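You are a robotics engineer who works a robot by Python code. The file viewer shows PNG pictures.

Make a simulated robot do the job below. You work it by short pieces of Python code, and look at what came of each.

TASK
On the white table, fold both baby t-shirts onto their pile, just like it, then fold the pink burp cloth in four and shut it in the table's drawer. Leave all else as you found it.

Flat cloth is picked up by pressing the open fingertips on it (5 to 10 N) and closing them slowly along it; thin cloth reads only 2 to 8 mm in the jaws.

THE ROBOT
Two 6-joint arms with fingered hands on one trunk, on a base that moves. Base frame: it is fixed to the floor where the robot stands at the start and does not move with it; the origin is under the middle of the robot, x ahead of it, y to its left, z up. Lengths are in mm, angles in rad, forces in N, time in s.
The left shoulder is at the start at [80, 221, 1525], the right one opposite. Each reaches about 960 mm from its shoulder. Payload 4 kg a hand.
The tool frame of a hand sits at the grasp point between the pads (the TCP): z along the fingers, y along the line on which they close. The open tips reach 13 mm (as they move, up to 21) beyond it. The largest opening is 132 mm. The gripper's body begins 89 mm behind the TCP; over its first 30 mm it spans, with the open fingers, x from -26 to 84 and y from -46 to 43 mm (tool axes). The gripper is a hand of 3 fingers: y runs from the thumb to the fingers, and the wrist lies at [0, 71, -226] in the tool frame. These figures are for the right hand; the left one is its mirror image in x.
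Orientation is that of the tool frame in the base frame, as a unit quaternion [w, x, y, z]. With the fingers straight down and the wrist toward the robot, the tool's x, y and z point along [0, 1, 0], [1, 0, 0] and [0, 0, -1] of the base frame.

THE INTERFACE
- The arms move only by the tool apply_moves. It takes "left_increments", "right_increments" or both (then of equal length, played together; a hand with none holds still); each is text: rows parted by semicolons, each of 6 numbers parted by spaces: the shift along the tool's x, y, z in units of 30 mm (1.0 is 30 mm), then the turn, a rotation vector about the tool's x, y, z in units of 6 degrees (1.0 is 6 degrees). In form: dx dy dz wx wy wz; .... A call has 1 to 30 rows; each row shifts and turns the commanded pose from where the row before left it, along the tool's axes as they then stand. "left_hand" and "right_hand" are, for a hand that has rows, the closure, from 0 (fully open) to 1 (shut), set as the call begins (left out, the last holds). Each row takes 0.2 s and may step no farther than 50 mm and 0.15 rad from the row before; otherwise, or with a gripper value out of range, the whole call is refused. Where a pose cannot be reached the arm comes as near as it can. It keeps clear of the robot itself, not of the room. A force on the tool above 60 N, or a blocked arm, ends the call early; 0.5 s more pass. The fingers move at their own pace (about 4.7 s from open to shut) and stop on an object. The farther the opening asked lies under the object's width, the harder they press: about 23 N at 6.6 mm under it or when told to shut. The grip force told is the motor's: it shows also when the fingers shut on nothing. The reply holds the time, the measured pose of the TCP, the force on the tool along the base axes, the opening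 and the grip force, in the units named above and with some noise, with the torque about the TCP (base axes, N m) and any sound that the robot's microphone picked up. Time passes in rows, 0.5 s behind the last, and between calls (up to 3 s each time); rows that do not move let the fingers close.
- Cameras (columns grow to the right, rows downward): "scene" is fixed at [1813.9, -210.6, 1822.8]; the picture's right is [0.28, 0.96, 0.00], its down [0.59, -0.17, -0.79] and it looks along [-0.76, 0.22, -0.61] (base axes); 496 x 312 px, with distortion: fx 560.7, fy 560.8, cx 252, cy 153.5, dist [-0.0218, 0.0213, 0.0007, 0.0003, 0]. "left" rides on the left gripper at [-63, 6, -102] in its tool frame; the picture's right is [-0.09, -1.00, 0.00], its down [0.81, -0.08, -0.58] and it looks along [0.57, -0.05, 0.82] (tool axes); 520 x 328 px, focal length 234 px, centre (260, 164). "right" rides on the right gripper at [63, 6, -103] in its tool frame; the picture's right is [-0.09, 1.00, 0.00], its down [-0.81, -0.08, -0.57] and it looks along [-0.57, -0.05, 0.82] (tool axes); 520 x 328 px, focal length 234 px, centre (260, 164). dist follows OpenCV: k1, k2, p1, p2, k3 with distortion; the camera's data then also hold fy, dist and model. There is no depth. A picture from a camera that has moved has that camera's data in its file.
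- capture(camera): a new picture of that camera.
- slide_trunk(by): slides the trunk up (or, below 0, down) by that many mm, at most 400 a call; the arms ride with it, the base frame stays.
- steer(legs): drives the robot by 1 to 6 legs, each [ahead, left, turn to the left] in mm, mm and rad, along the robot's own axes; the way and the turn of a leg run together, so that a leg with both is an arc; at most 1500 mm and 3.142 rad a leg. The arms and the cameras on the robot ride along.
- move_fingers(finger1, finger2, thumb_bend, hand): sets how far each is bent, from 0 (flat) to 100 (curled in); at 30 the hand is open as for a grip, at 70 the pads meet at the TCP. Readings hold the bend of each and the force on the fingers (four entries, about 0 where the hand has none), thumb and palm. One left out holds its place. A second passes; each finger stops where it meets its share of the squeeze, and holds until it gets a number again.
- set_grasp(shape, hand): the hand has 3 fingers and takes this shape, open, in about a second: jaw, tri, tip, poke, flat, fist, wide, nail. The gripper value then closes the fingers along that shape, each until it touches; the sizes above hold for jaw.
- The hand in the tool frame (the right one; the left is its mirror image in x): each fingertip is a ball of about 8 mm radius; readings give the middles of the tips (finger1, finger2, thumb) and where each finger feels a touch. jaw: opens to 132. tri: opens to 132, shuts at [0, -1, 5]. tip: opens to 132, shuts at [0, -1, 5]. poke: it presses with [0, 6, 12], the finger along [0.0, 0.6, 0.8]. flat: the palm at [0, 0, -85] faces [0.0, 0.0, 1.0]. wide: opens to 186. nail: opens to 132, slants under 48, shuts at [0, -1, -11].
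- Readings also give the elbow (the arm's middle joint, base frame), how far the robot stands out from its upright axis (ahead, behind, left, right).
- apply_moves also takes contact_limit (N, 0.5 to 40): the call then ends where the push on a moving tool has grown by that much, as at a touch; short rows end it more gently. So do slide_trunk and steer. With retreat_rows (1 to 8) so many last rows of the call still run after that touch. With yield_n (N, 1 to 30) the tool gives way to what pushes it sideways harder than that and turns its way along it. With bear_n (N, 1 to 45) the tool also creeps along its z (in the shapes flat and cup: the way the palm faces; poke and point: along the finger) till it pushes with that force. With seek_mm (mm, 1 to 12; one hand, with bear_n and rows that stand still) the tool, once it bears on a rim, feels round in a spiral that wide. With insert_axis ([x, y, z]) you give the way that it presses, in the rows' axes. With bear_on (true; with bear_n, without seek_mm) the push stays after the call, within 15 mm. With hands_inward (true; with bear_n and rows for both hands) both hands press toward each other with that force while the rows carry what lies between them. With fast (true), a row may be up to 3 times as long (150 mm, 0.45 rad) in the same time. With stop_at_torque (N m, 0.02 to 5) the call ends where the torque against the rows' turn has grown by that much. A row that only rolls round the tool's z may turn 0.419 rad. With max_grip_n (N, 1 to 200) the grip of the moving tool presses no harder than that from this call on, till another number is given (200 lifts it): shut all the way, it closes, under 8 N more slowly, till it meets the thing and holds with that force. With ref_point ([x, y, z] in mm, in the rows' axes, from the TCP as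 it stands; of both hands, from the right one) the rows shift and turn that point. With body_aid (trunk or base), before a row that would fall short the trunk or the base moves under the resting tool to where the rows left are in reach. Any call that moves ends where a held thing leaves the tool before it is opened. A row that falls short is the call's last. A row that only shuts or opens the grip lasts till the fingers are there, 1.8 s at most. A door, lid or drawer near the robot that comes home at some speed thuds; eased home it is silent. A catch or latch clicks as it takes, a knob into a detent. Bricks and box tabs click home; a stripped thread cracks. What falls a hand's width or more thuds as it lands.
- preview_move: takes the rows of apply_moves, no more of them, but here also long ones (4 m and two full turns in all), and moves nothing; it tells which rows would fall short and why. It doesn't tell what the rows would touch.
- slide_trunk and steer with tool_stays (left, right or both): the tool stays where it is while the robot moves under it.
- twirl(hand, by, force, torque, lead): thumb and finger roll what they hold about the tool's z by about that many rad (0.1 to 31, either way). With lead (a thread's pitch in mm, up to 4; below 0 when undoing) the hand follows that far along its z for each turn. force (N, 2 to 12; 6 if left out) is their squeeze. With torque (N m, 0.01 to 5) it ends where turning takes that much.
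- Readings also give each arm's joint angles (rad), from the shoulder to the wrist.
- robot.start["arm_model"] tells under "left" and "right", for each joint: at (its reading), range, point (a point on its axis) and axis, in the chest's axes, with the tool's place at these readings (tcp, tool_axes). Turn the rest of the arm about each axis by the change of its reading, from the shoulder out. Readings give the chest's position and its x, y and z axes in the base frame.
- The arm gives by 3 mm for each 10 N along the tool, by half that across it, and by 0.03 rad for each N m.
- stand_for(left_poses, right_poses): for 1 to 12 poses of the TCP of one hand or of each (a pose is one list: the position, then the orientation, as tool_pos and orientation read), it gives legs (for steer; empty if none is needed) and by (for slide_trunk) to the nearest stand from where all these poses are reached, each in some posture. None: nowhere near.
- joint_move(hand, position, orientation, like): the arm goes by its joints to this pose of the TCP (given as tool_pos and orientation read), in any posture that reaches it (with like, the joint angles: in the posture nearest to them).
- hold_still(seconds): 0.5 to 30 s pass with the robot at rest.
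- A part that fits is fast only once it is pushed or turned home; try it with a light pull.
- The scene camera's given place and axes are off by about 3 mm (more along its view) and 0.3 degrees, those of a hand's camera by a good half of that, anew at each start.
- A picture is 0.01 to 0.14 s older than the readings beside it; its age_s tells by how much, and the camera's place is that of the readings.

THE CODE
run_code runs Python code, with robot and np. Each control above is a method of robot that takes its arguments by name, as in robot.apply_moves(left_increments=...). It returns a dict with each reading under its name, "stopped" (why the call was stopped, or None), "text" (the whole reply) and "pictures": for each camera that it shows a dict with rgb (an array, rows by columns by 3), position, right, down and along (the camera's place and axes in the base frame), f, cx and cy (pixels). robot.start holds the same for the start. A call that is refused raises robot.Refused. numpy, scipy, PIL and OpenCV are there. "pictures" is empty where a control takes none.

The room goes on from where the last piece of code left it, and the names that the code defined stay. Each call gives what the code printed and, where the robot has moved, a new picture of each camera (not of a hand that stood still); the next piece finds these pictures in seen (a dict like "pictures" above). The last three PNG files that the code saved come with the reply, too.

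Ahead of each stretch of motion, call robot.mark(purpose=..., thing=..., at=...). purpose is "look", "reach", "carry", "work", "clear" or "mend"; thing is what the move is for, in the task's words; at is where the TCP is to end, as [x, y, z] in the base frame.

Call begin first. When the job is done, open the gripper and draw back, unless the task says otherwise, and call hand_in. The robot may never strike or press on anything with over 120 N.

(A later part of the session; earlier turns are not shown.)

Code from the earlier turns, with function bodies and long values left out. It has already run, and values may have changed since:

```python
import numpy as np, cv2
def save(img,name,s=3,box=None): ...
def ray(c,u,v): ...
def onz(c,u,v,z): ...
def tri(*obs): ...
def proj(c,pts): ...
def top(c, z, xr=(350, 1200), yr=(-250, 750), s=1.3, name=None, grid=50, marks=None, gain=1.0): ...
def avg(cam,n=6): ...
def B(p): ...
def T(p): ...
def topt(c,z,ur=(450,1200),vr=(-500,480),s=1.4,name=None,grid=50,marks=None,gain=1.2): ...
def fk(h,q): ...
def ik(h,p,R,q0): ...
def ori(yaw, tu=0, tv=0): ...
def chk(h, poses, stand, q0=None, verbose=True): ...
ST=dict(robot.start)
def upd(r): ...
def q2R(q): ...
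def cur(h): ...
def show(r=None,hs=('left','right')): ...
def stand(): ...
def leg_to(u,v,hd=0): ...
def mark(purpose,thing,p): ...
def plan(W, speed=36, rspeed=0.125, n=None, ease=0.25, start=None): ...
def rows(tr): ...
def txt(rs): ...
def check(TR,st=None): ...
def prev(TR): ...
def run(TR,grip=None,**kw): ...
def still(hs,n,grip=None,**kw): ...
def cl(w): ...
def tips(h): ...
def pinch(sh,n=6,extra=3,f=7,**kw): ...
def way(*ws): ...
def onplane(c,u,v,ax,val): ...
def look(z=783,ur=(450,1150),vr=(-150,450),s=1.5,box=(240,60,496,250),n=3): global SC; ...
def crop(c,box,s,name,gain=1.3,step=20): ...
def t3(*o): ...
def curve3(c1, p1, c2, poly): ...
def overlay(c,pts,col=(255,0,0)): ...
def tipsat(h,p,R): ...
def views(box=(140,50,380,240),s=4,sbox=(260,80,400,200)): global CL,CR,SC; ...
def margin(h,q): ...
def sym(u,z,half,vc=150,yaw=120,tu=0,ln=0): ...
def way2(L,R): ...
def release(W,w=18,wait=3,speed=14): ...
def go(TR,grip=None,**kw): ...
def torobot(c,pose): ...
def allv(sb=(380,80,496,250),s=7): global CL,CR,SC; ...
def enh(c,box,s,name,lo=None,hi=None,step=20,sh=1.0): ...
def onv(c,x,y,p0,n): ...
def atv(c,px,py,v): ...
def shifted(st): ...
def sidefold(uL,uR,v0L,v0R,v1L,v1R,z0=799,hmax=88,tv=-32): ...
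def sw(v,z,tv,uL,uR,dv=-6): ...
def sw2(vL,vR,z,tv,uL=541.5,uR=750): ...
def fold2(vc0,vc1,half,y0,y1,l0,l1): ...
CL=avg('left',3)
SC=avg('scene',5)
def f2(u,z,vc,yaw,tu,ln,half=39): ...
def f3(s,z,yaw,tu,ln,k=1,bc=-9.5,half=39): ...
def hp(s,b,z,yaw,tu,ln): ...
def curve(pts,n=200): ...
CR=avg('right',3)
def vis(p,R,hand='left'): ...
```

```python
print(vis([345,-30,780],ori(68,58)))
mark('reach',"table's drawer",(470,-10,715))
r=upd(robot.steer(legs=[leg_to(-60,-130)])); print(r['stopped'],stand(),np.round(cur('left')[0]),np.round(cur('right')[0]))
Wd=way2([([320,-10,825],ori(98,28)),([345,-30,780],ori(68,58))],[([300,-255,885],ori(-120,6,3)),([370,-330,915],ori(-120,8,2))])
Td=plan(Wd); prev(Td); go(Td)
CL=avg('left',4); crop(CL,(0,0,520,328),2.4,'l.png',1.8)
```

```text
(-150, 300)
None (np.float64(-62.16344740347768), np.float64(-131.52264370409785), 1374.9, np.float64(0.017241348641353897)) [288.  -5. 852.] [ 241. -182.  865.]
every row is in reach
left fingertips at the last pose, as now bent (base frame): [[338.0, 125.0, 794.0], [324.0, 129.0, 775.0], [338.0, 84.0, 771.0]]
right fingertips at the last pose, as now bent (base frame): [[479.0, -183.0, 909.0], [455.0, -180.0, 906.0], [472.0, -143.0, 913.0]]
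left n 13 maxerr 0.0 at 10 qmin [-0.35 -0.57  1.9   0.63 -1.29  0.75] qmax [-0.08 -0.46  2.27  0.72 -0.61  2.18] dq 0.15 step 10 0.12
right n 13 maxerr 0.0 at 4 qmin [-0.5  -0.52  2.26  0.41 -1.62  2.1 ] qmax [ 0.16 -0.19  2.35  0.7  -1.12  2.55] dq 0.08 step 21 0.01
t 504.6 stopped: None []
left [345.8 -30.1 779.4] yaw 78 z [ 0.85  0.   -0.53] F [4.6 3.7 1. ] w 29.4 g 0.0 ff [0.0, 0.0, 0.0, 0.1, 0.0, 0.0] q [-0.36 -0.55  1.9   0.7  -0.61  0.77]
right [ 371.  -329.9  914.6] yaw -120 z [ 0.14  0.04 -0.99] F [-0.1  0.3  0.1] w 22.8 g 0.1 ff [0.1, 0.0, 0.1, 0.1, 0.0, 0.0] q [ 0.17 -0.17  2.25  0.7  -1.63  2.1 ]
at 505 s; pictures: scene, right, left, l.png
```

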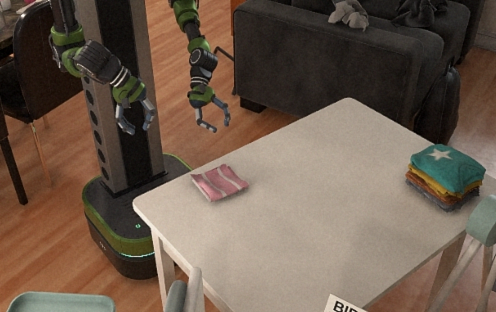

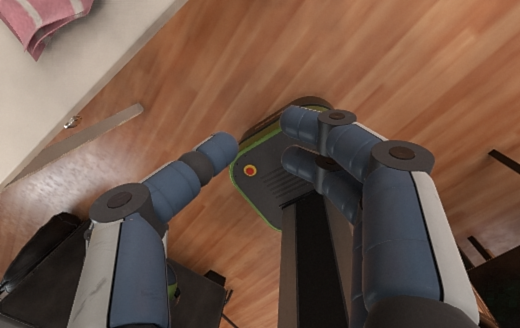

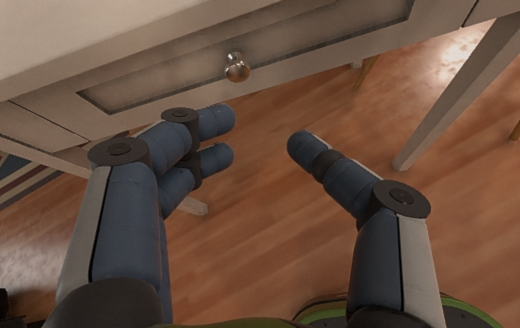

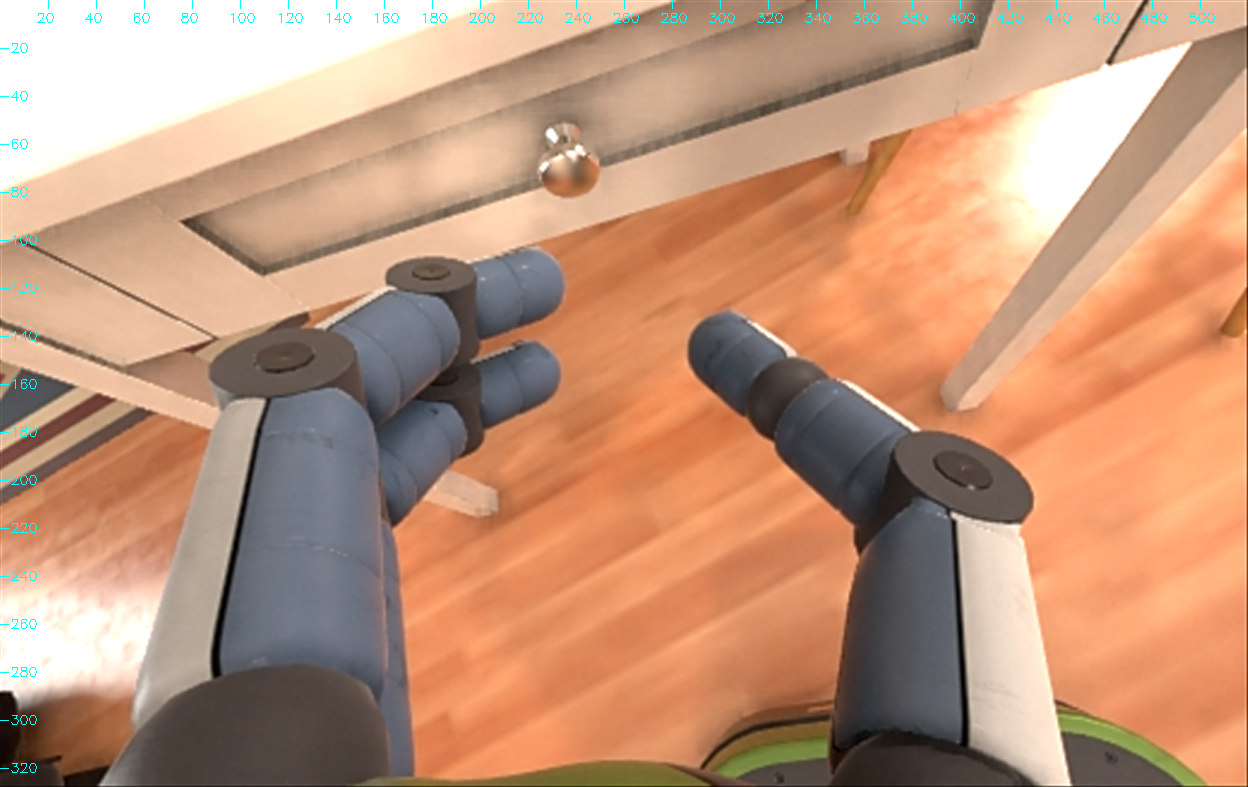

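```python
CR=avg('right',5); crop(CR,(40,95,120,150),12,'r.png',1.7); crop(CL,(205,40,270,95),14,'l.png',1.8)
K=t3((CL,237,71),(CR,69.5,123)); print(K)
def atu(c,px,py,u):
    a=T(onz(c,px,py,700)); b=T(onz(c,px,py,500)); t=(u-a[0])/(b[0]-a[0]); return np.round(a+t*(b-a))
C=T(CL['position']); print('cam',np.round(C),'dist',np.linalg.norm(K[0]-C),'diam',25/234*np.linalg.norm(K[0]-C)*np.cos(np.arctan(96/234)))
for u in (510,520,530):
  print(u,[atu(CL,*p,u).tolist() for p in [(234,56),(90,140),(463,27),(76,91),(110,114),(408,21),(290,91),(10,100)]])
```

```text
(array([500.,  -3., 688.]), [0.1, 0.1])
cam [291. -49. 886.] dist 291.3527154039076 diam 28.798118501064497
510 [[510.0, -5.0, 700.0], [510.0, 256.0, 635.0], [510.0, -267.0, 639.0], [510.0, 183.0, 722.0], [510.0, 183.0, 673.0], [510.0, -197.0, 673.0], [510.0, -58.0, 615.0], [510.0, 257.0, 738.0]]
520 [[520.0, -3.0, 691.0], [520.0, 270.0, 624.0], [520.0, -277.0, 628.0], [520.0, 194.0, 714.0], [520.0, 194.0, 663.0], [520.0, -204.0, 663.0], [520.0, -59.0, 603.0], [520.0, 271.0, 731.0]]
530 [[530.0, -1.0, 683.0], [530.0, 284.0, 612.0], [530.0, -287.0, 616.0], [530.0, 204.0, 707.0], [530.0, 205.0, 654.0], [530.0, -210.0, 653.0], [530.0, -59.0, 590.0], [530.0, 285.0, 725.0]]
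at 505 s; pictures: r.png, l.png
```

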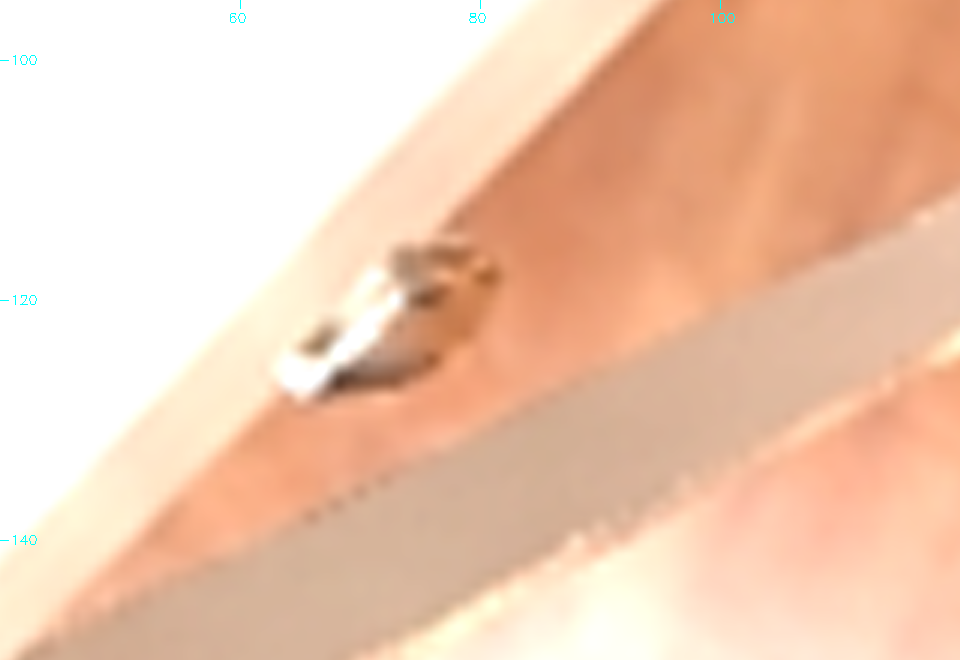

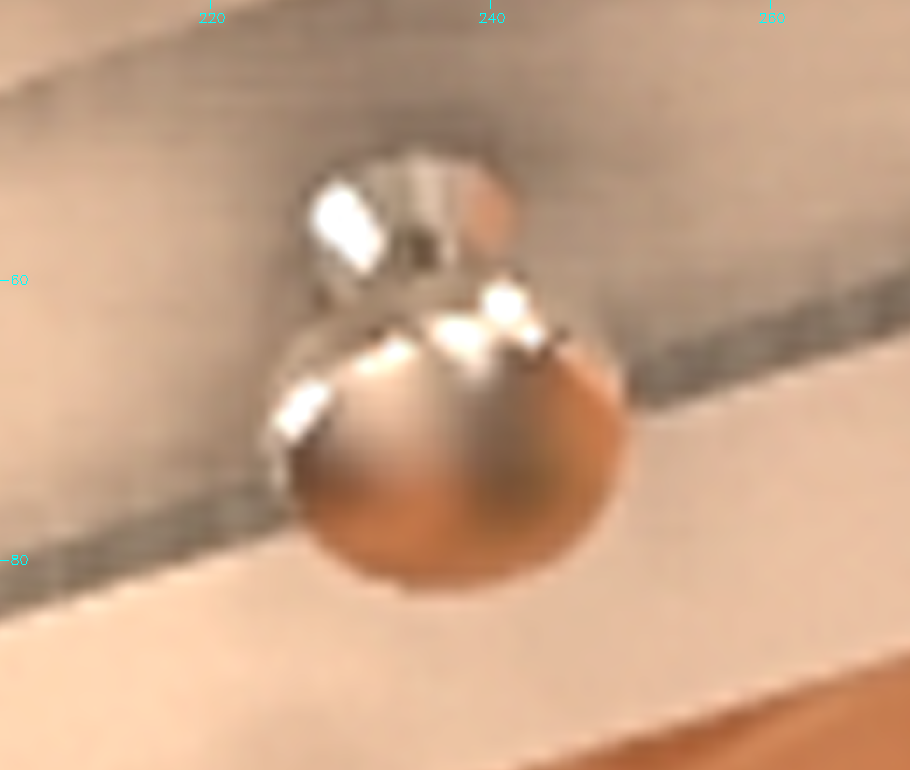

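```python
K=t3((CL,237,71),(CR,72.5,121.5)); print(K)
cp=np.array([-63,6,-102.]);rt=np.array([-0.09,-1,0]);dn=np.array([0.81,-0.08,-0.58]);al=np.array([0.57,-0.05,0.82])
def tf(px,py,x):
    d=al+rt*(px-260)/234+dn*(py-164)/234; t=(x-cp[0])/d[0]; return np.round(cp+t*d)
print('knuckles',tf(118,149,-21),tf(180,113,-20),tf(400,195,-10),tf(325,162,-8))
print('top lower edge',[atu(CL,*p,487).tolist() for p in [(2,99),(150,55),(300,2)]],'upper',[atu(CL,*p,487).tolist() for p in [(2,81),(190,2)]])
for yw,tu in ((60,60),(70,66),(80,70),(90,75)):
    R=ori(yw,tu); pk=np.array([505,-3,688.])
    Tk=plan({'left':[(pk-70*R[:,2],R),(pk,R)]})
    Tp=plan({'left':[(pk-[265,0,0],R)]},start={'left':Tk['left'][-1]})
    print(yw,tu,'tips',[np.round(pk+R@np.array(q)).tolist() for q in [(-12,18,5),(12,18,5),(0,-18,4)]],'knuckle',np.round(pk+R@np.array([-12,62,-40])),np.round(pk+R@np.array([-12,48,-10])),'cam',np.round(pk+R@np.array([-84,6,-89])))
    check({'left':Tk['left']+Tp['left'][1:]})
```

```text
(array([501.,  -4., 684.]), [2.1, 2.1])
knuckles [-21.  47. -39.] [-20.  37.  -6.] [-10. -50. -39.] [ -8. -27. -18.]
top lower edge [[487.0, 229.0, 757.0], [487.0, 63.0, 749.0], [487.0, -80.0, 750.0]] upper [[487.0, 204.0, 774.0], [487.0, 5.0, 779.0]]
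60 60 tips [[519.0, 7.0, 702.0], [509.0, 19.0, 684.0], [504.0, -19.0, 678.0]] knuckle [491.  45. 744.] [514.  33. 723.] cam [466. -40. 798.]
left n 17 maxerr 0.0 at 6 qmin [-0.66 -0.68  1.26  0.72 -0.74  0.22] qmax [-0.1  -0.09  1.9   1.04 -0.17  0.75] dq 0.23 step 33 0.04
70 66 tips [[517.0, 10.0, 702.0], [507.0, 18.0, 681.0], [506.0, -20.0, 681.0]] knuckle [482.  51. 734.] [507.  38. 717.] cam [457. -26. 798.]
left n 17 maxerr 3.4 at 17 qmin [-0.74 -0.66  1.16  0.72 -0.62 -1.29] qmax [-0.09 -0.09  1.9   2.86 -0.19  0.75] dq 0.64 step 33 0.04
80 70 tips [[515.0, 13.0, 700.0], [507.0, 17.0, 678.0], [508.0, -21.0, 684.0]] knuckle [475.  56. 723.] [502.  42. 710.] cam [450. -12. 797.]
left n 17 maxerr 8.1 at 17 qmin [-0.66 -0.63  1.04  0.72 -0.63 -1.25] qmax [-0.08 -0.07  1.9   2.86 -0.42  0.75] dq 0.36 step 33 0.08
90 75 tips [[513.0, 15.0, 698.0], [507.0, 15.0, 675.0], [509.0, -21.0, 687.0]] knuckle [469.  59. 710.] [498.  45. 702.] cam [441.   3. 792.]
left n 18 maxerr 12.2 at 18 qmin [-0.58 -0.58  0.86  0.72 -0.76 -1.21] qmax [-0.08 -0.01  1.9   2.86 -0.54  0.75] dq 0.36 step 32 0.11
at 505 s; pictures: none, as the robot has not moved
```

```python
s0=stand()
for dz in (-100,-160):
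  st=(s0[0],s0[1],s0[2]+dz,s0[3]); sh=shifted(st)
  for yw,tu in ((68,64),(75,68)):
    R=ori(yw,tu); pk=np.array([505,-3,686.])
    Tk=plan({'left':[(pk-70*R[:,2],R),(pk,R)]},start={'left':sh['left']})
    Tp=plan({'left':[(pk-[265,0,0],R)]},start={'left':Tk['left'][-1]})
    print(dz,yw,tu,end=' ');check({'left':Tk['left']+Tp['left'][1:]},st)
  T1=plan({'right':[([470,-290,880],ori(-80,8)),([600,-225,865],ori(-25,4)),([646,-214,830],ori(-7,0)),([646,-214,795],ori(-7,0))]},start={'right':sh['right']})
  T2=plan({'right':[([630,-212,860],ori(-7,5)),([585,-205,935],ori(-15,12)),([470,-160,950],ori(-55,10)),([395,-100,880],ori(-88,2,8)),([390,-70,770],ori(-90,0,18)),([390,-130,700],ori(-90,0,22)),([390,-185,660],ori(-90,0,25))]},start={'right':T1['right'][-1]})
  check({'right':T1['right']},st);check({'right':T1['right']+T2['right'][1:]},st)
```

```text
-100 68 64 left n 17 maxerr 0.0 at 4 qmin [-0.79 -0.83  1.61  0.03 -0.8   0.36] qmax [-0.09 -0.21  1.94  1.   -0.12  1.57] dq 0.91 step 32 0.03
-100 75 68 left n 16 maxerr 4.7 at 16 qmin [-0.76 -0.83  1.56  0.72 -0.69 -1.23] qmax [-0.08 -0.22  1.9   2.86 -0.07  0.75] dq 0.79 step 37 0.07
right n 21 maxerr 74.7 at 14 qmin [-0.19 -0.18  0.03  0.21 -2.01  0.32] qmax [ 0.16  1.27  2.25  0.8  -1.62  2.1 ] dq 1.33 step 24 0.12
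right n 49 maxerr 185.7 at 38 qmin [-0.36 -0.18  0.03  0.2  -2.01  0.32] qmax [ 0.16  1.36  2.25  1.24 -1.56  2.1 ] dq 1.33 step 40 0.12
-160 68 64 left n 18 maxerr 0.0 at 15 qmin [-0.79 -0.91  1.82  0.03 -0.92  0.56] qmax [-0.09 -0.23  2.15  0.82 -0.25  1.57] dq 0.61 step 35 0.02
-160 75 68 left n 18 maxerr 0.0 at 1 qmin [-1.01 -0.91  1.77 -1.26 -0.78  0.34] qmax [-0.08 -0.26  2.08  1.14 -0.1   3.  ] dq 2.01 step 34 0.05
right n 21 maxerr 106.6 at 15 qmin [-0.19 -0.18  0.03  0.22 -2.01  0.33] qmax [ 0.16  1.35  2.26  0.86 -1.62  2.1 ] dq 1.32 step 29 0.12
right n 49 maxerr 197.4 at 38 qmin [-0.38 -0.18  0.03  0.21 -2.01  0.33] qmax [ 0.16  1.44  2.26  1.22 -1.62  2.1 ] dq 1.32 step 40 0.12
at 505 s; pictures: none, as the robot has not moved
```

```python
def spheres(w):
    h=w/2+8; dk=(w-29)/2*0.75
    S_=[((sx,h,5),8.5) for sx in (-12,12)]+[((0,-h,4),9.5)]
    S_+=[((sx,h+14,-7),10) for sx in (-12,12)]+[((sx,47+dk,-39),12) for sx in (-12,12)]+[((0,-50-dk,-39),13),((0,-h-10,-8),10)]
    S_+=[((sx,38,-85),12) for sx in (-12,12)]+[((0,0,-110),47),((-68,6,-106),22),((0,30,-170),50),((0,71,-226),60)]
    return S_
def boxd(c,lo,hi): return np.linalg.norm(np.maximum(np.maximum(np.array(lo)-c,c-np.array(hi)),0))
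def clear_(p,R,w,boxes,mir=1):
    return [min(boxd(p+R@(np.array(c)*[mir,1,1]),lo,hi)-r for c,r in spheres(w)) for lo,hi in boxes]
TOP=((487,-450,750),(1133,428,781)); PAN=((525,-280,626),(560,280,750)); 
s0=stand(); q0=np.array(ST['left_joint angles']) if 'left_joint angles' in ST else None
print([k for k in ST if 'joint' in k])
res=[]
import io,contextlib
for yw in (30,45,60,75,90,105):
  for tu in (52,58,64,70):
    for tv in (-15,0,15):
      R=ori(yw,tu,tv); pk=np.array([506,-3,686.])-3*R[:,2]
      c=clear_(pk,R,38,[TOP,PAN])
      if c[0]<6 or c[1]<0: continue
      Tk=plan({'left':[(pk-70*R[:,2],R),(pk,R)]}); Tp=plan({'left':[(pk-[265,0,0],R)]},start={'left':Tk['left'][-1]})
      b=io.StringIO()
      with contextlib.redirect_stdout(b): check({'left':Tk['left']+Tp['left'][1:]})
      s=b.getvalue(); dq=float(s.split('dq')[1].split()[0]); er=float(s.split('maxerr')[1].split()[0])
      if er<1 and dq<0.25: print(yw,tu,tv,np.round(c),s.strip()[20:])
```

```text
['left_joint angles', 'right_joint angles', "left joints allow a turn about the tool's z of", "right joints allow a turn about the tool's z of"]
90 52 0 [14.  2.]  at 15 qmin [-0.51 -0.69  1.24  0.72 -0.71 -0.13] qmax [-0.07 -0.09  1.9   2.   -0.3   0.75] dq 0.20 step 33 0.11
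105 58 -15 [12.  3.]  at 11 qmin [-0.35 -0.59  0.95  0.72 -1.5  -0.09] qmax [ 0.73 -0.01  1.9   1.89 -0.61  0.75] dq 0.20 step 32 0.12
at 505 s; pictures: none, as the robot has not moved
```

```python
for yw in (40,55,70,85,95,105,120):
  for tu in (55,60,66,72):
    for tv in (-25,-12,0,12,25):
      R=ori(yw,tu,tv); pk=np.array([506,-3,686.])-4.5*R[:,2]
      c=clear_(pk,R,38,[TOP,PAN])
      if c[0]<5 or c[1]<-1: continue
      Tk=plan({'left':[(pk-70*R[:,2],R),(pk,R)]}); Tp=plan({'left':[(pk-[265,0,0],R)]},start={'left':Tk['left'][-1]},speed=24)
      b=io.StringIO()
      with contextlib.redirect_stdout(b): check({'left':Tk['left']+Tp['left'][1:]})
      s=b.getvalue(); dq=float(s.split('dq')[1].split()[0]); er=float(s.split('maxerr')[1].split()[0])
      if er<1 and dq<0.26: print(yw,tu,tv,np.round(R[:,2],2),np.round(c),s.strip()[26:])
```

```text
85 55 -12 [ 0.81 -0.18 -0.55] [16. -1.]  qmin [-0.35 -0.64  1.12  0.72 -1.21 -0.13] qmax [ 0.43 -0.04  1.9   1.48 -0.61  0.75] dq 0.18 step 33 0.12
85 55 0 [ 0.82  0.   -0.57] [15.  2.]  qmin [-0.58 -0.69  1.24  0.72 -0.7  -0.32] qmax [-0.07 -0.09  1.9   2.13 -0.25  0.75] dq 0.21 step 32 0.08
85 60 -12 [ 0.86 -0.17 -0.48] [23.  0.]  qmin [-0.35 -0.63  1.06  0.72 -1.28 -0.29] qmax [ 0.53 -0.04  1.9   1.59 -0.61  0.75] dq 0.22 step 33 0.12
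95 55 -25 [ 0.79 -0.36 -0.49] [ 6. -1.]  qmin [-0.35 -0.56  0.86  0.72 -1.74 -0.09] qmax [ 0.88  0.07  1.9   1.71 -0.61  0.75] dq 0.17 step 30 0.12
95 55 -12 [ 0.81 -0.18 -0.55] [14.  2.]  qmin [-0.35 -0.64  1.09  0.72 -1.26 -0.08] qmax [ 0.48 -0.04  1.9   1.64 -0.61  0.75] dq 0.16 step 30 0.11
95 60 -25 [ 0.84 -0.35 -0.42] [15. -1.]  qmin [-0.35 -0.56  0.76  0.72 -1.8  -0.22] qmax [ 0.96  0.09  1.9   1.8  -0.61  0.75] dq 0.20 step 30 0.12
95 60 -12 [ 0.86 -0.17 -0.48] [21.  2.]  qmin [-0.35 -0.62  1.02  0.72 -1.36 -0.23] qmax [ 0.6  -0.03  1.9   1.75 -0.61  0.75] dq 0.18 step 30 0.11
95 66 -25 [ 0.88 -0.33 -0.33] [26. -0.]  qmin [-0.35 -0.57  0.59  0.72 -1.86 -0.38] qmax [ 1.06  0.15  1.9   1.9  -0.61  0.75] dq 0.21 step 28 0.11
95 66 -12 [ 0.91 -0.16 -0.39] [29.  3.]  qmin [-0.35 -0.58  0.9   0.72 -1.52 -0.4 ] qmax [ 0.81 -0.01  1.9   1.9  -0.61  0.75] dq 0.23 step 30 0.12
105 55 -12 [ 0.81 -0.18 -0.55] [11.  5.]  qmin [-0.35 -0.63  1.06  0.72 -1.27 -0.02] qmax [ 0.5  -0.04  1.9   1.81 -0.61  0.75] dq 0.16 step 30 0.12
105 60 -25 [ 0.84 -0.35 -0.42] [13.  2.]  qmin [-0.35 -0.57  0.71  0.72 -1.84 -0.11] qmax [ 1.01  0.1   1.9   1.94 -0.61  0.75] dq 0.17 step 27 0.12
105 60 -12 [ 0.86 -0.17 -0.48] [15.  5.]  qmin [-0.35 -0.61  0.97  0.72 -1.4  -0.16] qmax [ 0.64 -0.03  1.9   1.93 -0.61  0.75] dq 0.19 step 30 0.12
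105 66 -25 [ 0.88 -0.33 -0.33] [19.  2.]  qmin [-0.35 -0.57  0.48  0.72 -1.92 -0.28] qmax [ 1.11  0.19  1.9   2.04 -0.61  0.75] dq 0.20 step 27 0.12
120 72 -12 [ 0.94 -0.16 -0.29] [14.  8.]  qmin [-0.35 -0.57  0.46  0.72 -1.35 -0.55] qmax [ 0.1   0.15  1.9   2.53 -0.61  0.75] dq 0.21 step 27 0.12
at 505 s; pictures: none, as the robot has not moved
```

```python
RK=ori(88,58,-12); pk=np.array([506,-3,686.])-4.5*RK[:,2]
Tk=plan({'left':[(pk-55*RK[:,2],RK)]},speed=24)
Tall={'left':Tk['left']+plan({'left':[(pk,RK)]},start={'left':Tk['left'][-1]},speed=30)['left'][1:]}
Tall['left']+=plan({'left':[(pk-[270,0,0],RK)]},start={'left':Tall['left'][-1]},speed=26)['left'][1:]
prev(Tall)
CL0=CL
go(Tk,grip=cl(42))
CL=avg('left',4); crop(CL,(140,20,380,220),4.5,'l.png',1.8)
print(np.round(proj(CL,[B(np.array([501,-3.5,686.]))])))
```

```text
left hand would fall short: row 21, 22, 23 (row 21: the arm would meet the robot's body; short by 12.0 mm and 0.0 rad; the last pose is in reach with the trunk moved by 100.0 mm; with body_aid the robot looks for a place from which the rows are in reach)
left fingertips at the last pose, as now bent (base frame): [[219.0, 112.0, 693.0], [208.0, 106.0, 673.0], [225.0, 66.0, 690.0]]
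left n 7 maxerr 0.0 at 7 qmin [-0.35 -0.56  1.34  0.72 -0.97  0.15] qmax [ 0.11 -0.21  1.9   1.49 -0.61  0.75] dq 0.17 step 23 0.08
t 506.5 stopped: None []
left [456.2   7.4 716.5] yaw 83 z [ 0.84 -0.18 -0.51] F [4.7 3.7 1. ] w 43.0 g 0.0 ff [0.1, 0.0, 0.1, 0.0, 0.1, 0.1] q [ 0.09 -0.2   1.34  1.5  -0.96  0.15]
[[260. 113.]]
at 506 s; pictures: scene, left, l.png
```

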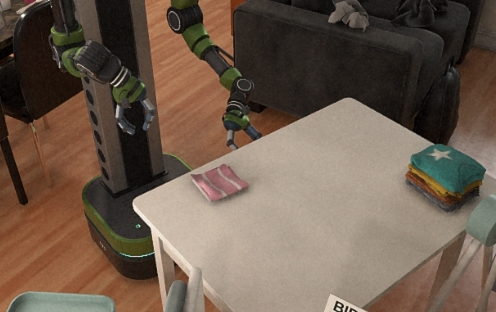

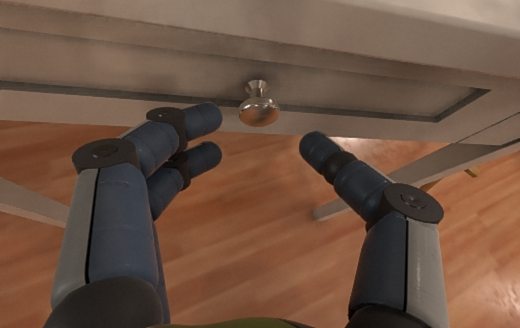

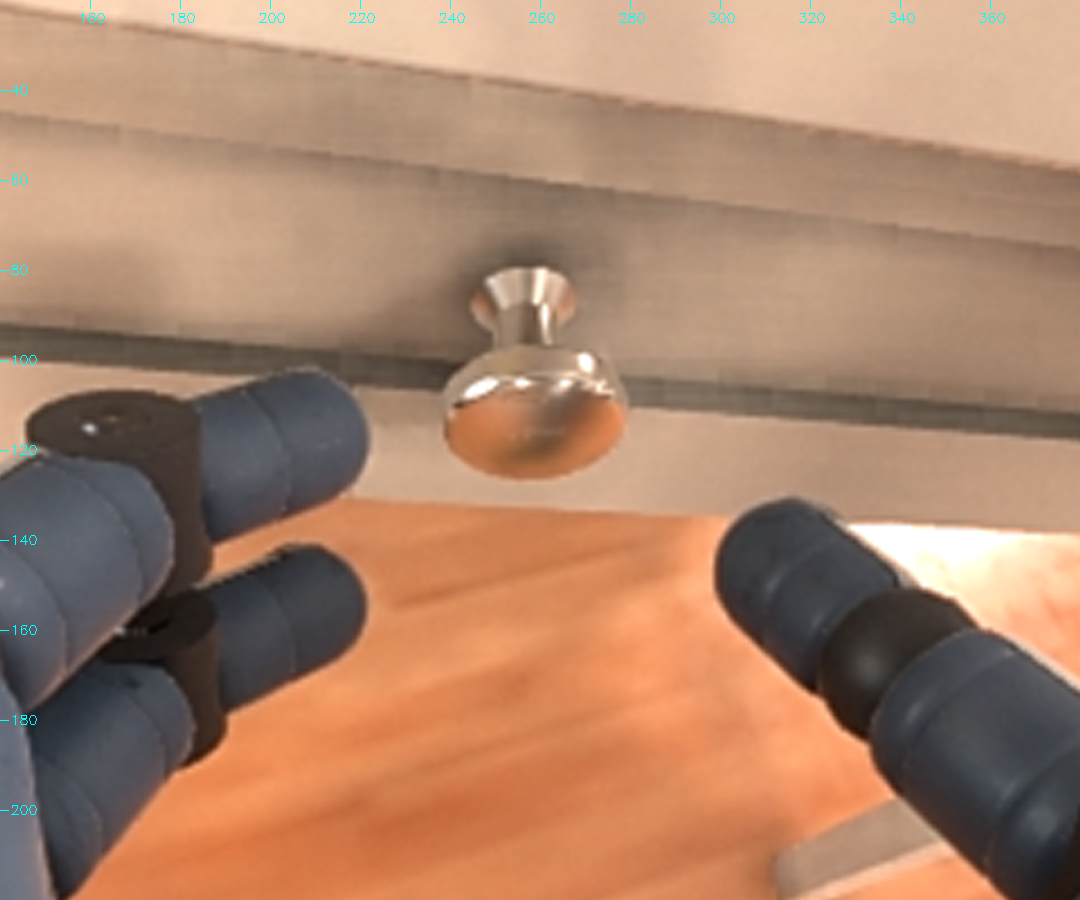

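```python
print('head',t3((CL,259,112),(CL0,237,71)),'base',t3((CL,256.5,87),(CL0,234.7,57.5)))
print('panel corner',t3((CL,437,122),(CL0,408,21)),'front corner',t3((CL,457,143),(CL0,463,27)))
for d in (225,240,255):
    pk=np.array([508,-3,687.])-4.5*RK[:,2]
    Ta={'left':plan({'left':[(pk,RK)]},speed=30)['left']}
    Ta['left']+=plan({'left':[(pk-[d,0,0],RK)]},start={'left':Ta['left'][-1]},speed=26)['left'][1:]
    print(d); prev(Ta)
```

```text
head (array([503.,  -3., 685.]), [0.1, 0.1]) base (array([525.,  -2., 684.]), [0.3, 0.3])
panel corner (array([ 530., -210.,  654.]), [0.8, 0.8]) front corner (array([ 530., -288.,  616.]), [0.5, 0.5])
225
every row is in reach
left fingertips at the last pose, as now bent (base frame): [[261.0, 136.0, 693.0], [250.0, 130.0, 673.0], [270.0, 77.0, 692.0]]
240
every row is in reach
left fingertips at the last pose, as now bent (base frame): [[247.0, 130.0, 693.0], [236.0, 124.0, 673.0], [256.0, 71.0, 692.0]]
255
left hand would fall short: row 15, 16 (row 15: the arm would meet the robot's body; short by 8.0 mm and 0.0 rad; the last pose is in reach with the trunk moved by 100.0 mm; with body_aid the robot looks for a place from which the rows are in reach)
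left fingertips at the last pose, as now bent (base frame): [[233.0, 125.0, 694.0], [222.0, 118.0, 673.0], [242.0, 65.0, 692.0]]
at 506 s; pictures: scene
```

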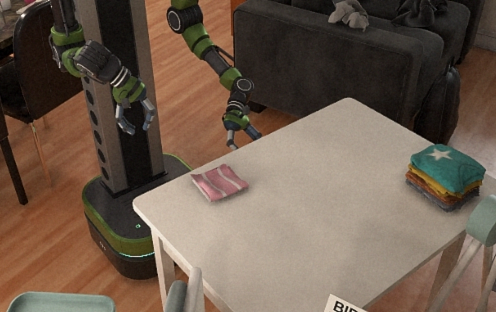

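```python
pk=np.array([509,-2.5,685.5])-4.5*RK[:,2]
go(plan({'left':[(pk,RK)]},speed=14))
still(['left'],7,1.0)
print(np.round(tips('left'),1).tolist(),ST['left_touch'])
CL=avg('left',3); crop(CL,(140,60,380,260),4.5,'l.png',1.8)
```

```text
left n 6 maxerr 0.0 at 3 qmin [ 0.06 -0.21  1.07  1.49 -0.97  0.03] qmax [ 0.11 -0.03  1.34  1.58 -0.92  0.15] dq 0.06 step 12 0.00
t 508.1 stopped: None []
left [501.2  -0.9 688.3] yaw 84 z [ 0.84 -0.17 -0.51] F [-3.7  5.2  3.5] w 43.0 g 0.0 ff [8.4, 0.0, 0.1, 0.0, 0.2, 0.0] q [ 0.05 -0.03  1.07  1.59 -0.91  0.03]
t 512.9 stopped: None []
left [503.5  -0.8 687. ] yaw 84 z [ 0.84 -0.17 -0.51] F [0.8 5.9 0.6] w 21.3 g 22.9 ff [17.0, 10.3, 0.1, 0.1, 19.9, 0.0] q [ 0.05 -0.03  1.07  1.59 -0.91  0.03]
[[514.2, 5.6, 694.0], [503.2, 15.3, 671.5], [503.2, -21.9, 688.7]] [[-10.1, 6.1, 11.8], [8.8, 13.2, 3.8], [1.0, -16.0, 3.2]]
at 513 s; pictures: scene, left, l.png
```

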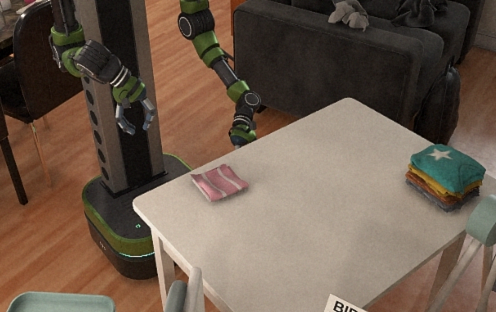

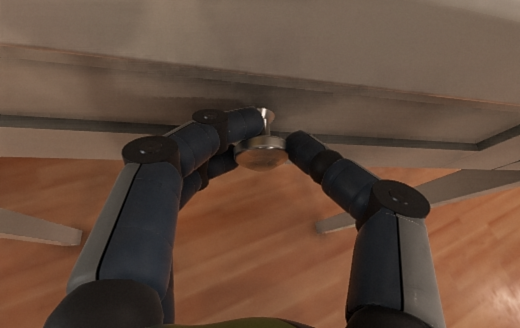

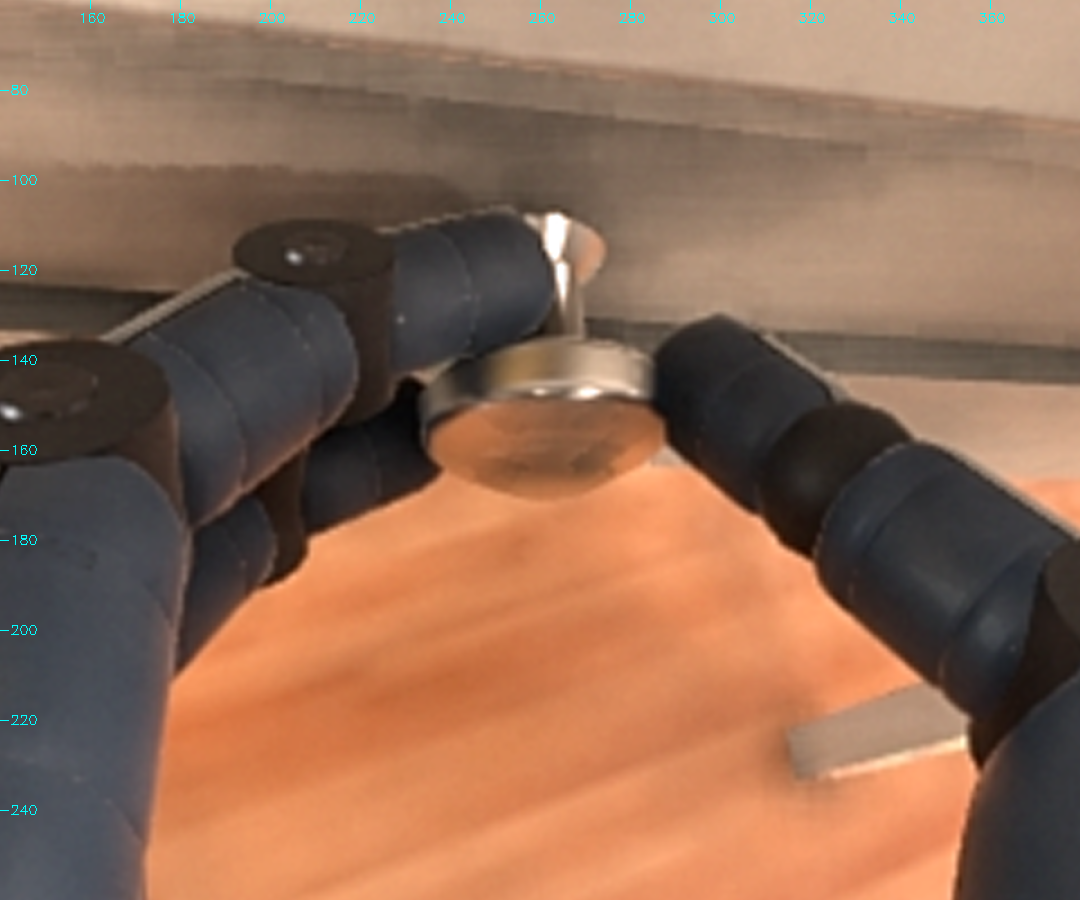

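```python
mark('work',"table's drawer",(268,-1,687))
p,R=cur('left'); PK=p.copy()
r=run(plan({'left':[(p-[170,0,0],R)]},speed=14),yield_n=8)
print(np.round(tips('left'),1).tolist())
CL=avg('left',3);CR=avg('right',3);SC=avg('scene',3); crop(CL,(0,0,520,328),2,'l.png',1.8); crop(CR,(0,0,520,328),2,'r.png',1.5); crop(SC,(130,70,350,230),5,'s.png')
```

```text
t 516.4 stopped: None []
left [337.2  -1.5 687.2] yaw 83 z [ 0.84 -0.17 -0.51] F [ 7.7 -1.2  0.6] w 20.6 g 23.4 ff [11.3, 10.3, 0.0, 0.0, 22.8, 0.0] q [ 0.11 -0.43  1.4   1.61 -0.97 -0.06]
[[348.1, 5.6, 694.4], [337.3, 13.6, 671.9], [336.7, -23.1, 689.1]]
at 516 s; pictures: scene, left, l.png, r.png, s.png
```

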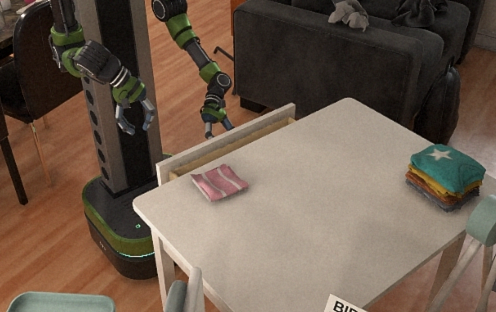

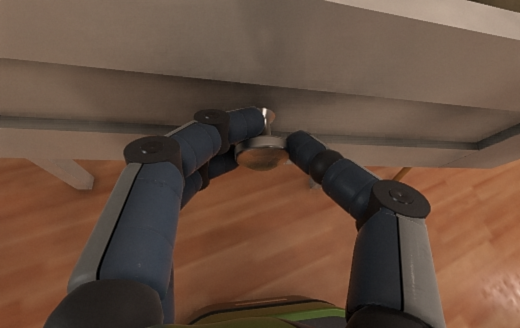

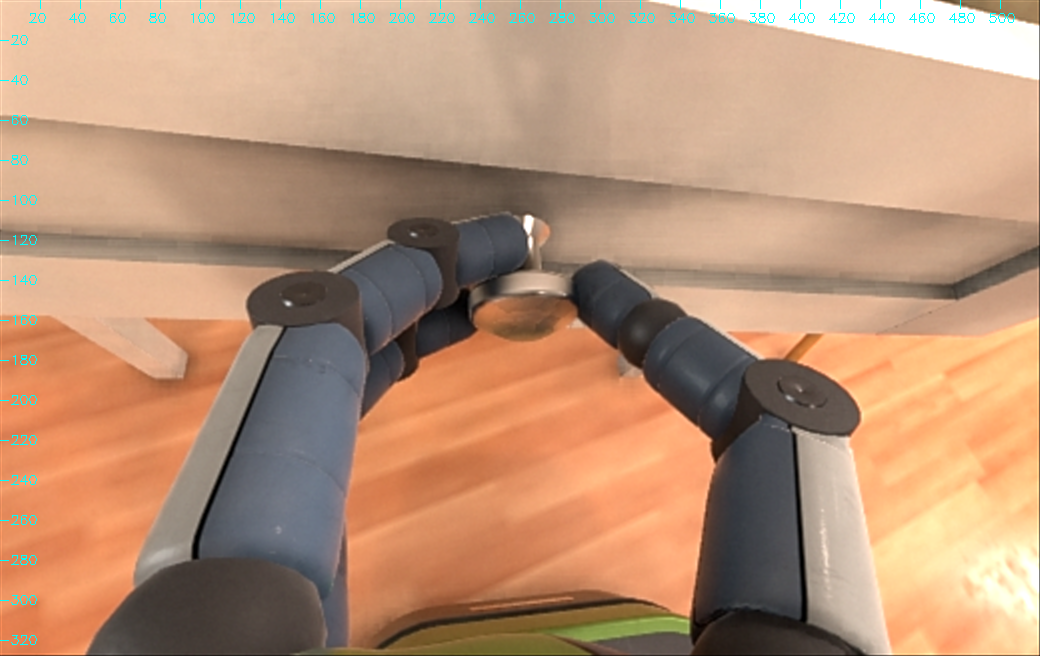

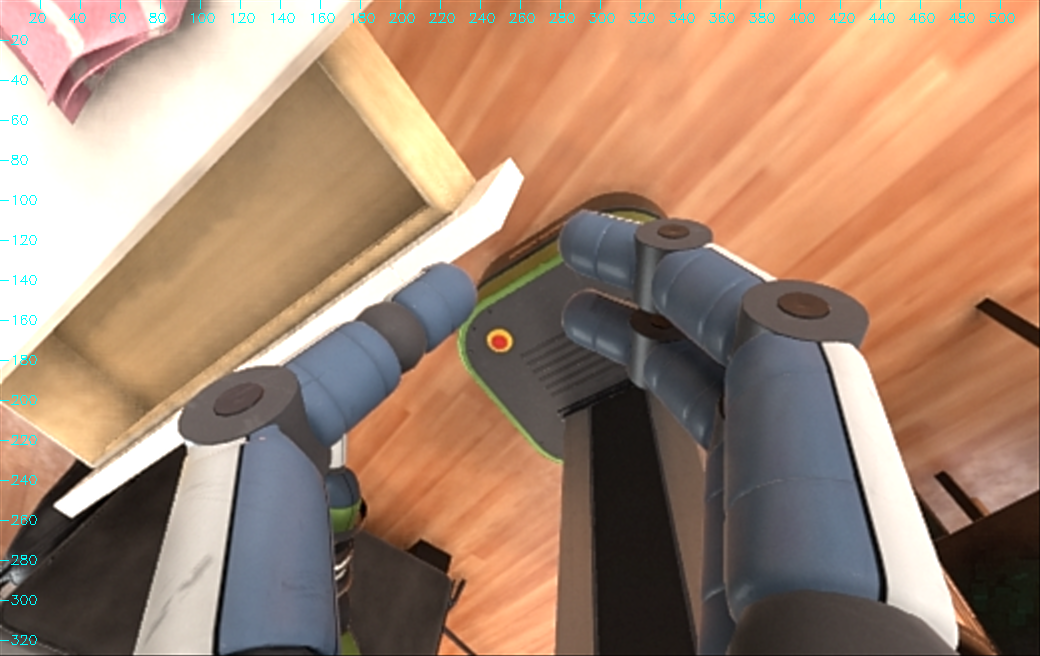

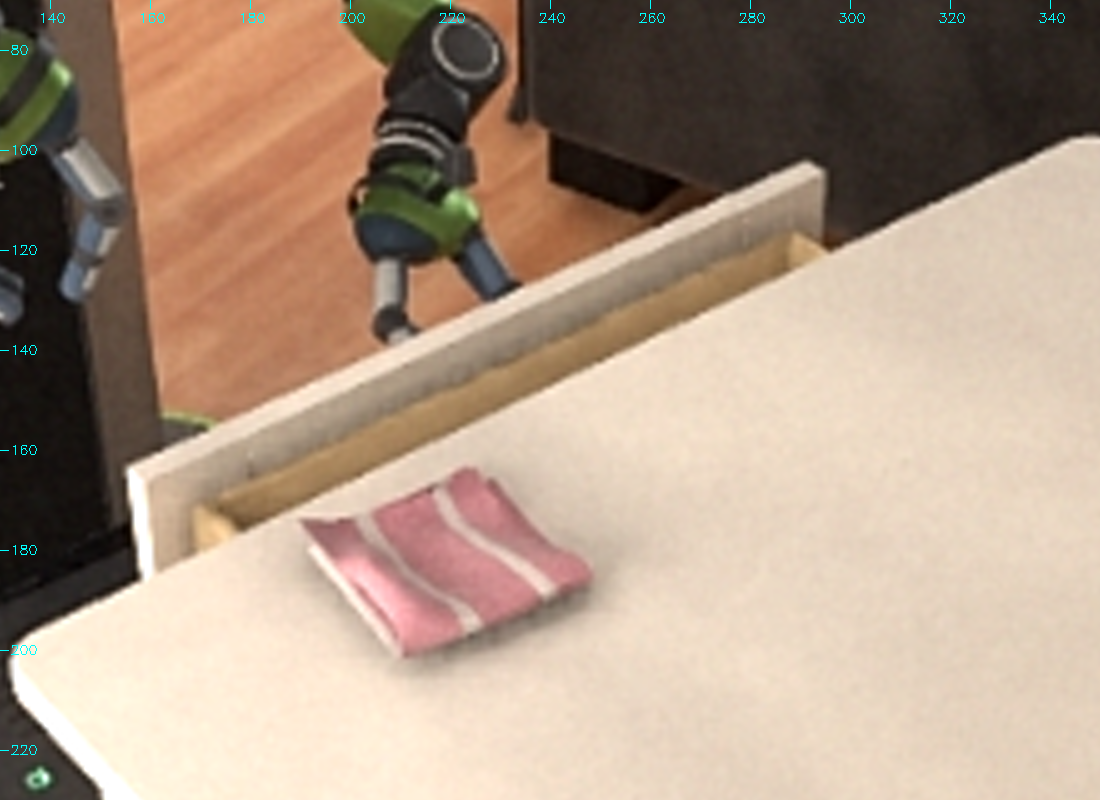

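```python
p,R=cur('left')
r=run(plan({'left':[(p-[72,0,0],R)]},speed=9),yield_n=8)
CR=avg('right',4);SC=avg('scene',4); crop(CR,(0,0,320,328),3,'r.png',1.5); crop(SC,(120,70,340,230),5,'s.png')
```

```text
t 518.7 stopped: None ["left hand out of reach, approached as far as the arm can: row 9 (row 9: the arm would meet the robot's body; short by 5.0 mm and 0.0 rad)"]
left [273.1  -1.2 687.1] yaw 83 z [ 0.84 -0.17 -0.51] F [ 7.8 -2.   0. ] w 20.6 g 22.6 ff [10.2, 10.2, 0.0, 0.0, 23.0, 0.0] q [ 0.22 -0.56  1.45  1.59 -1.06 -0.15]
at 519 s; pictures: scene, left, r.png, s.png
```

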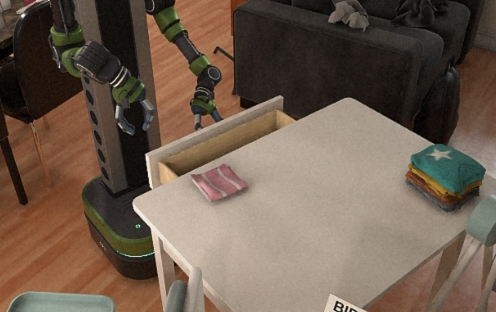

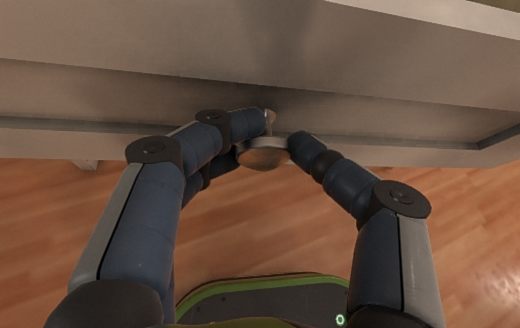

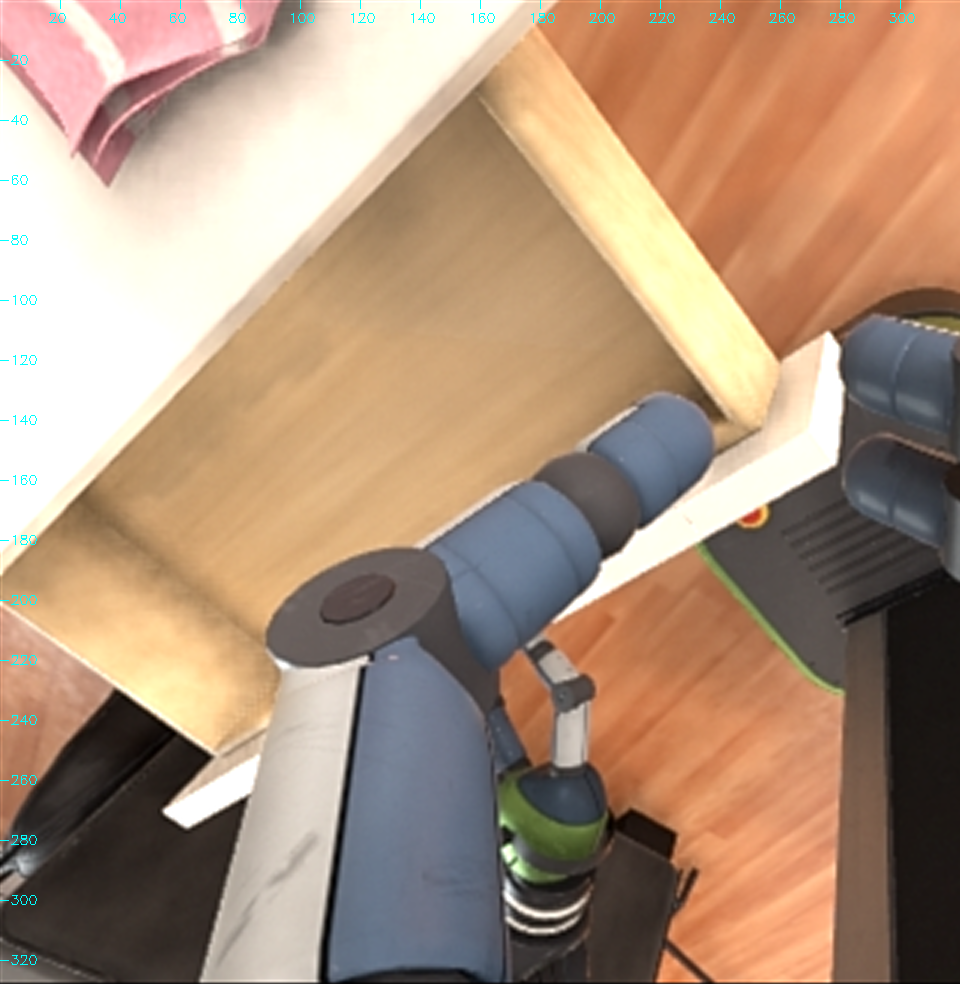

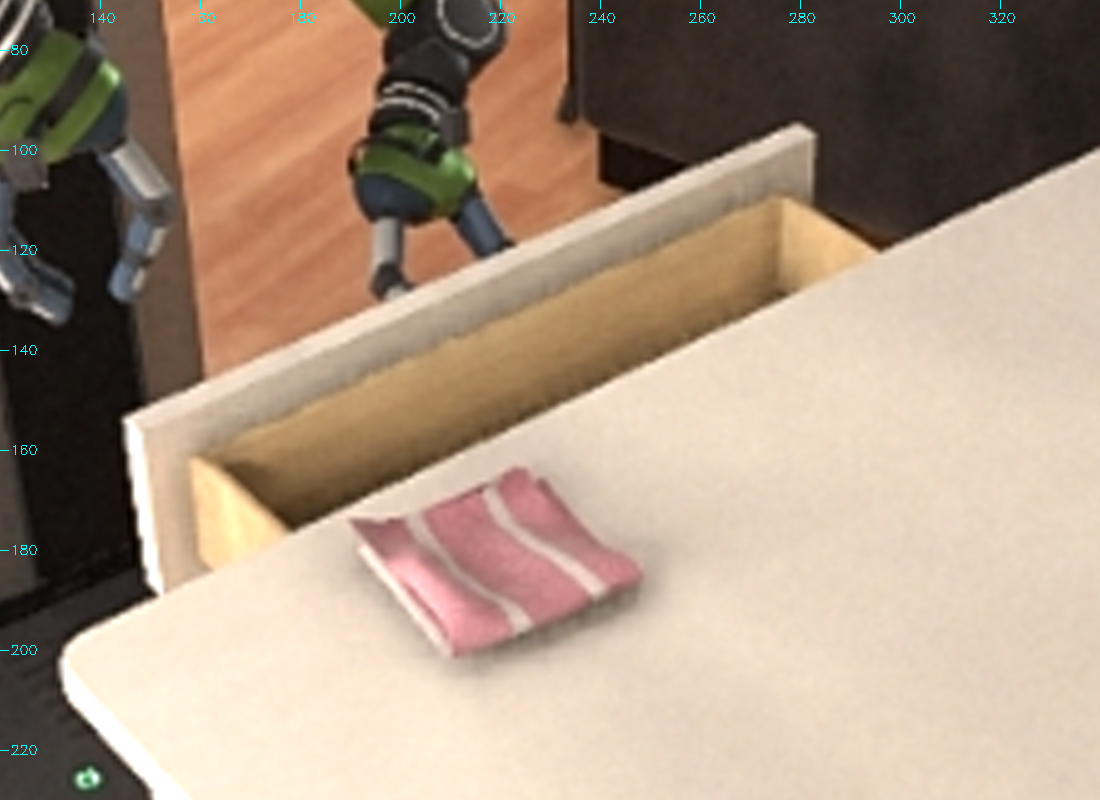

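```python
for n,o in {'front top R inner':((CR,276,111),(SC,149.5,156)),'front top R outer':((CR,282,120),(SC,144.5,153.5)),'front top L inner':((CR,54,270),(SC,282.5,97)),'front top L outer':((CR,62,276),(SC,279,94.5)),
 'wall top R front':((CR,260,122),(SC,158.5,161.5)),'wall top L front':((CR,72,251),(SC,276,109.5))}.items(): print(n,t3(*o))
print('floor L corner',atu(SC,276,128,315),atu(SC,276,128,322))
print('floor-left wall',[atv(CR,*p,236).tolist() for p in [(27,166),(55,190),(85,215)]])
print('left wall top',[atv(CR,*p,236).tolist() for p in [(2,202),(72,251)]])
print('front wall top',[np.round(T(onz(SC,*p,715))).tolist() for p in [(165,159),(220,135),(270,111)]])
```

```text
front top R inner (array([ 357., -311.,  787.]), [11.2, 11.2])
front top R outer (array([ 347., -317.,  794.]), [7.0, 7.0])
front top L inner (array([313., 272., 750.]), [0.4, 0.4])
front top L outer (array([292., 274., 750.]), [0.2, 0.2])
wall top R front (array([ 344., -277.,  739.]), [10.6, 10.6])
wall top L front (array([320., 237., 717.]), [1.6, 1.6])
floor L corner [315. 244. 628.] [322. 238. 634.]
floor-left wall [[514.0, 236.0, 635.0], [441.0, 236.0, 638.0], [357.0, 236.0, 640.0]]
left wall top [[477.0, 236.0, 720.0], [319.0, 236.0, 719.0]]
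front wall top [[319.0, -229.0, 715.0], [322.0, -14.0, 715.0], [314.0, 214.0, 715.0]]
at 519 s; pictures: none, as the robot has not moved
```

```python
for yw,tu,tv in ((-7,0,0),(-7,5,0),(-25,2,0),(-40,2,0),(-150,0,0),(-160,0,0),(-160,4,0),(-170,0,0),(-100,0,0)):
    ym=(yw-120)/2
    T1=plan({'right':[([500,-280,900],ori(ym,10)),([610,-225,865],ori((ym+3*yw)/4,6)),([648,-214,830],ori(yw,tu,tv)),([648,-214,795],ori(yw,tu,tv))]})
    print(yw,tu,end=' '); check(T1)
```

```text
-7 0 right n 21 maxerr 47.1 at 21 qmin [-0.19 -0.18  0.21  0.2  -2.01  0.28] qmax [ 0.17  1.05  2.25  0.76 -1.62  2.1 ] dq 0.44 step 24 0.12
-7 5 right n 21 maxerr 34.4 at 21 qmin [-0.19 -0.18  0.21  0.19 -2.01  0.28] qmax [ 0.17  1.05  2.25  0.76 -1.62  2.1 ] dq 0.46 step 25 0.12
-25 2 right n 18 maxerr 36.5 at 18 qmin [-0.16 -0.18  0.21  0.37 -2.01  0.53] qmax [ 0.17  1.04  2.25  0.75 -1.62  2.1 ] dq 0.42 step 28 0.12
-40 2 right n 16 maxerr 29.7 at 16 qmin [-0.14 -0.18  0.21  0.49 -1.93  0.73] qmax [ 0.17  1.04  2.25  0.74 -1.55  2.1 ] dq 0.67 step 34 0.12
-150 0 right n 13 maxerr 0.0 at 9 qmin [-0.18 -0.18  0.93  0.27 -1.62  2.1 ] qmax [ 0.17  0.57  2.25  0.7  -0.86  2.72] dq 0.23 step 36 0.07
-160 0 right n 13 maxerr 0.0 at 13 qmin [-0.2  -0.18  0.95  0.12 -1.62  2.1 ] qmax [ 0.17  0.56  2.25  0.7  -0.82  2.96] dq 0.22 step 36 0.08
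-160 4 right n 13 maxerr 0.0 at 12 qmin [-0.21 -0.18  1.02  0.1  -1.62  2.1 ] qmax [ 0.17  0.51  2.25  0.7  -0.78  2.96] dq 0.19 step 36 0.08
-170 0 right n 13 maxerr 26.1 at 11 qmin [-0.2  -0.18  0.94  0.07 -1.62  2.1 ] qmax [ 0.17  0.56  2.25  0.7  -0.81  3.  ] dq 0.23 step 36 0.10
-100 0 right n 13 maxerr 0.0 at 9 qmin [-0.11 -0.18  0.52  0.64 -1.62  1.63] qmax [ 0.17  0.8   2.25  0.72 -1.2   2.1 ] dq 0.29 step 36 0.07
at 519 s; pictures: none, as the robot has not moved
```

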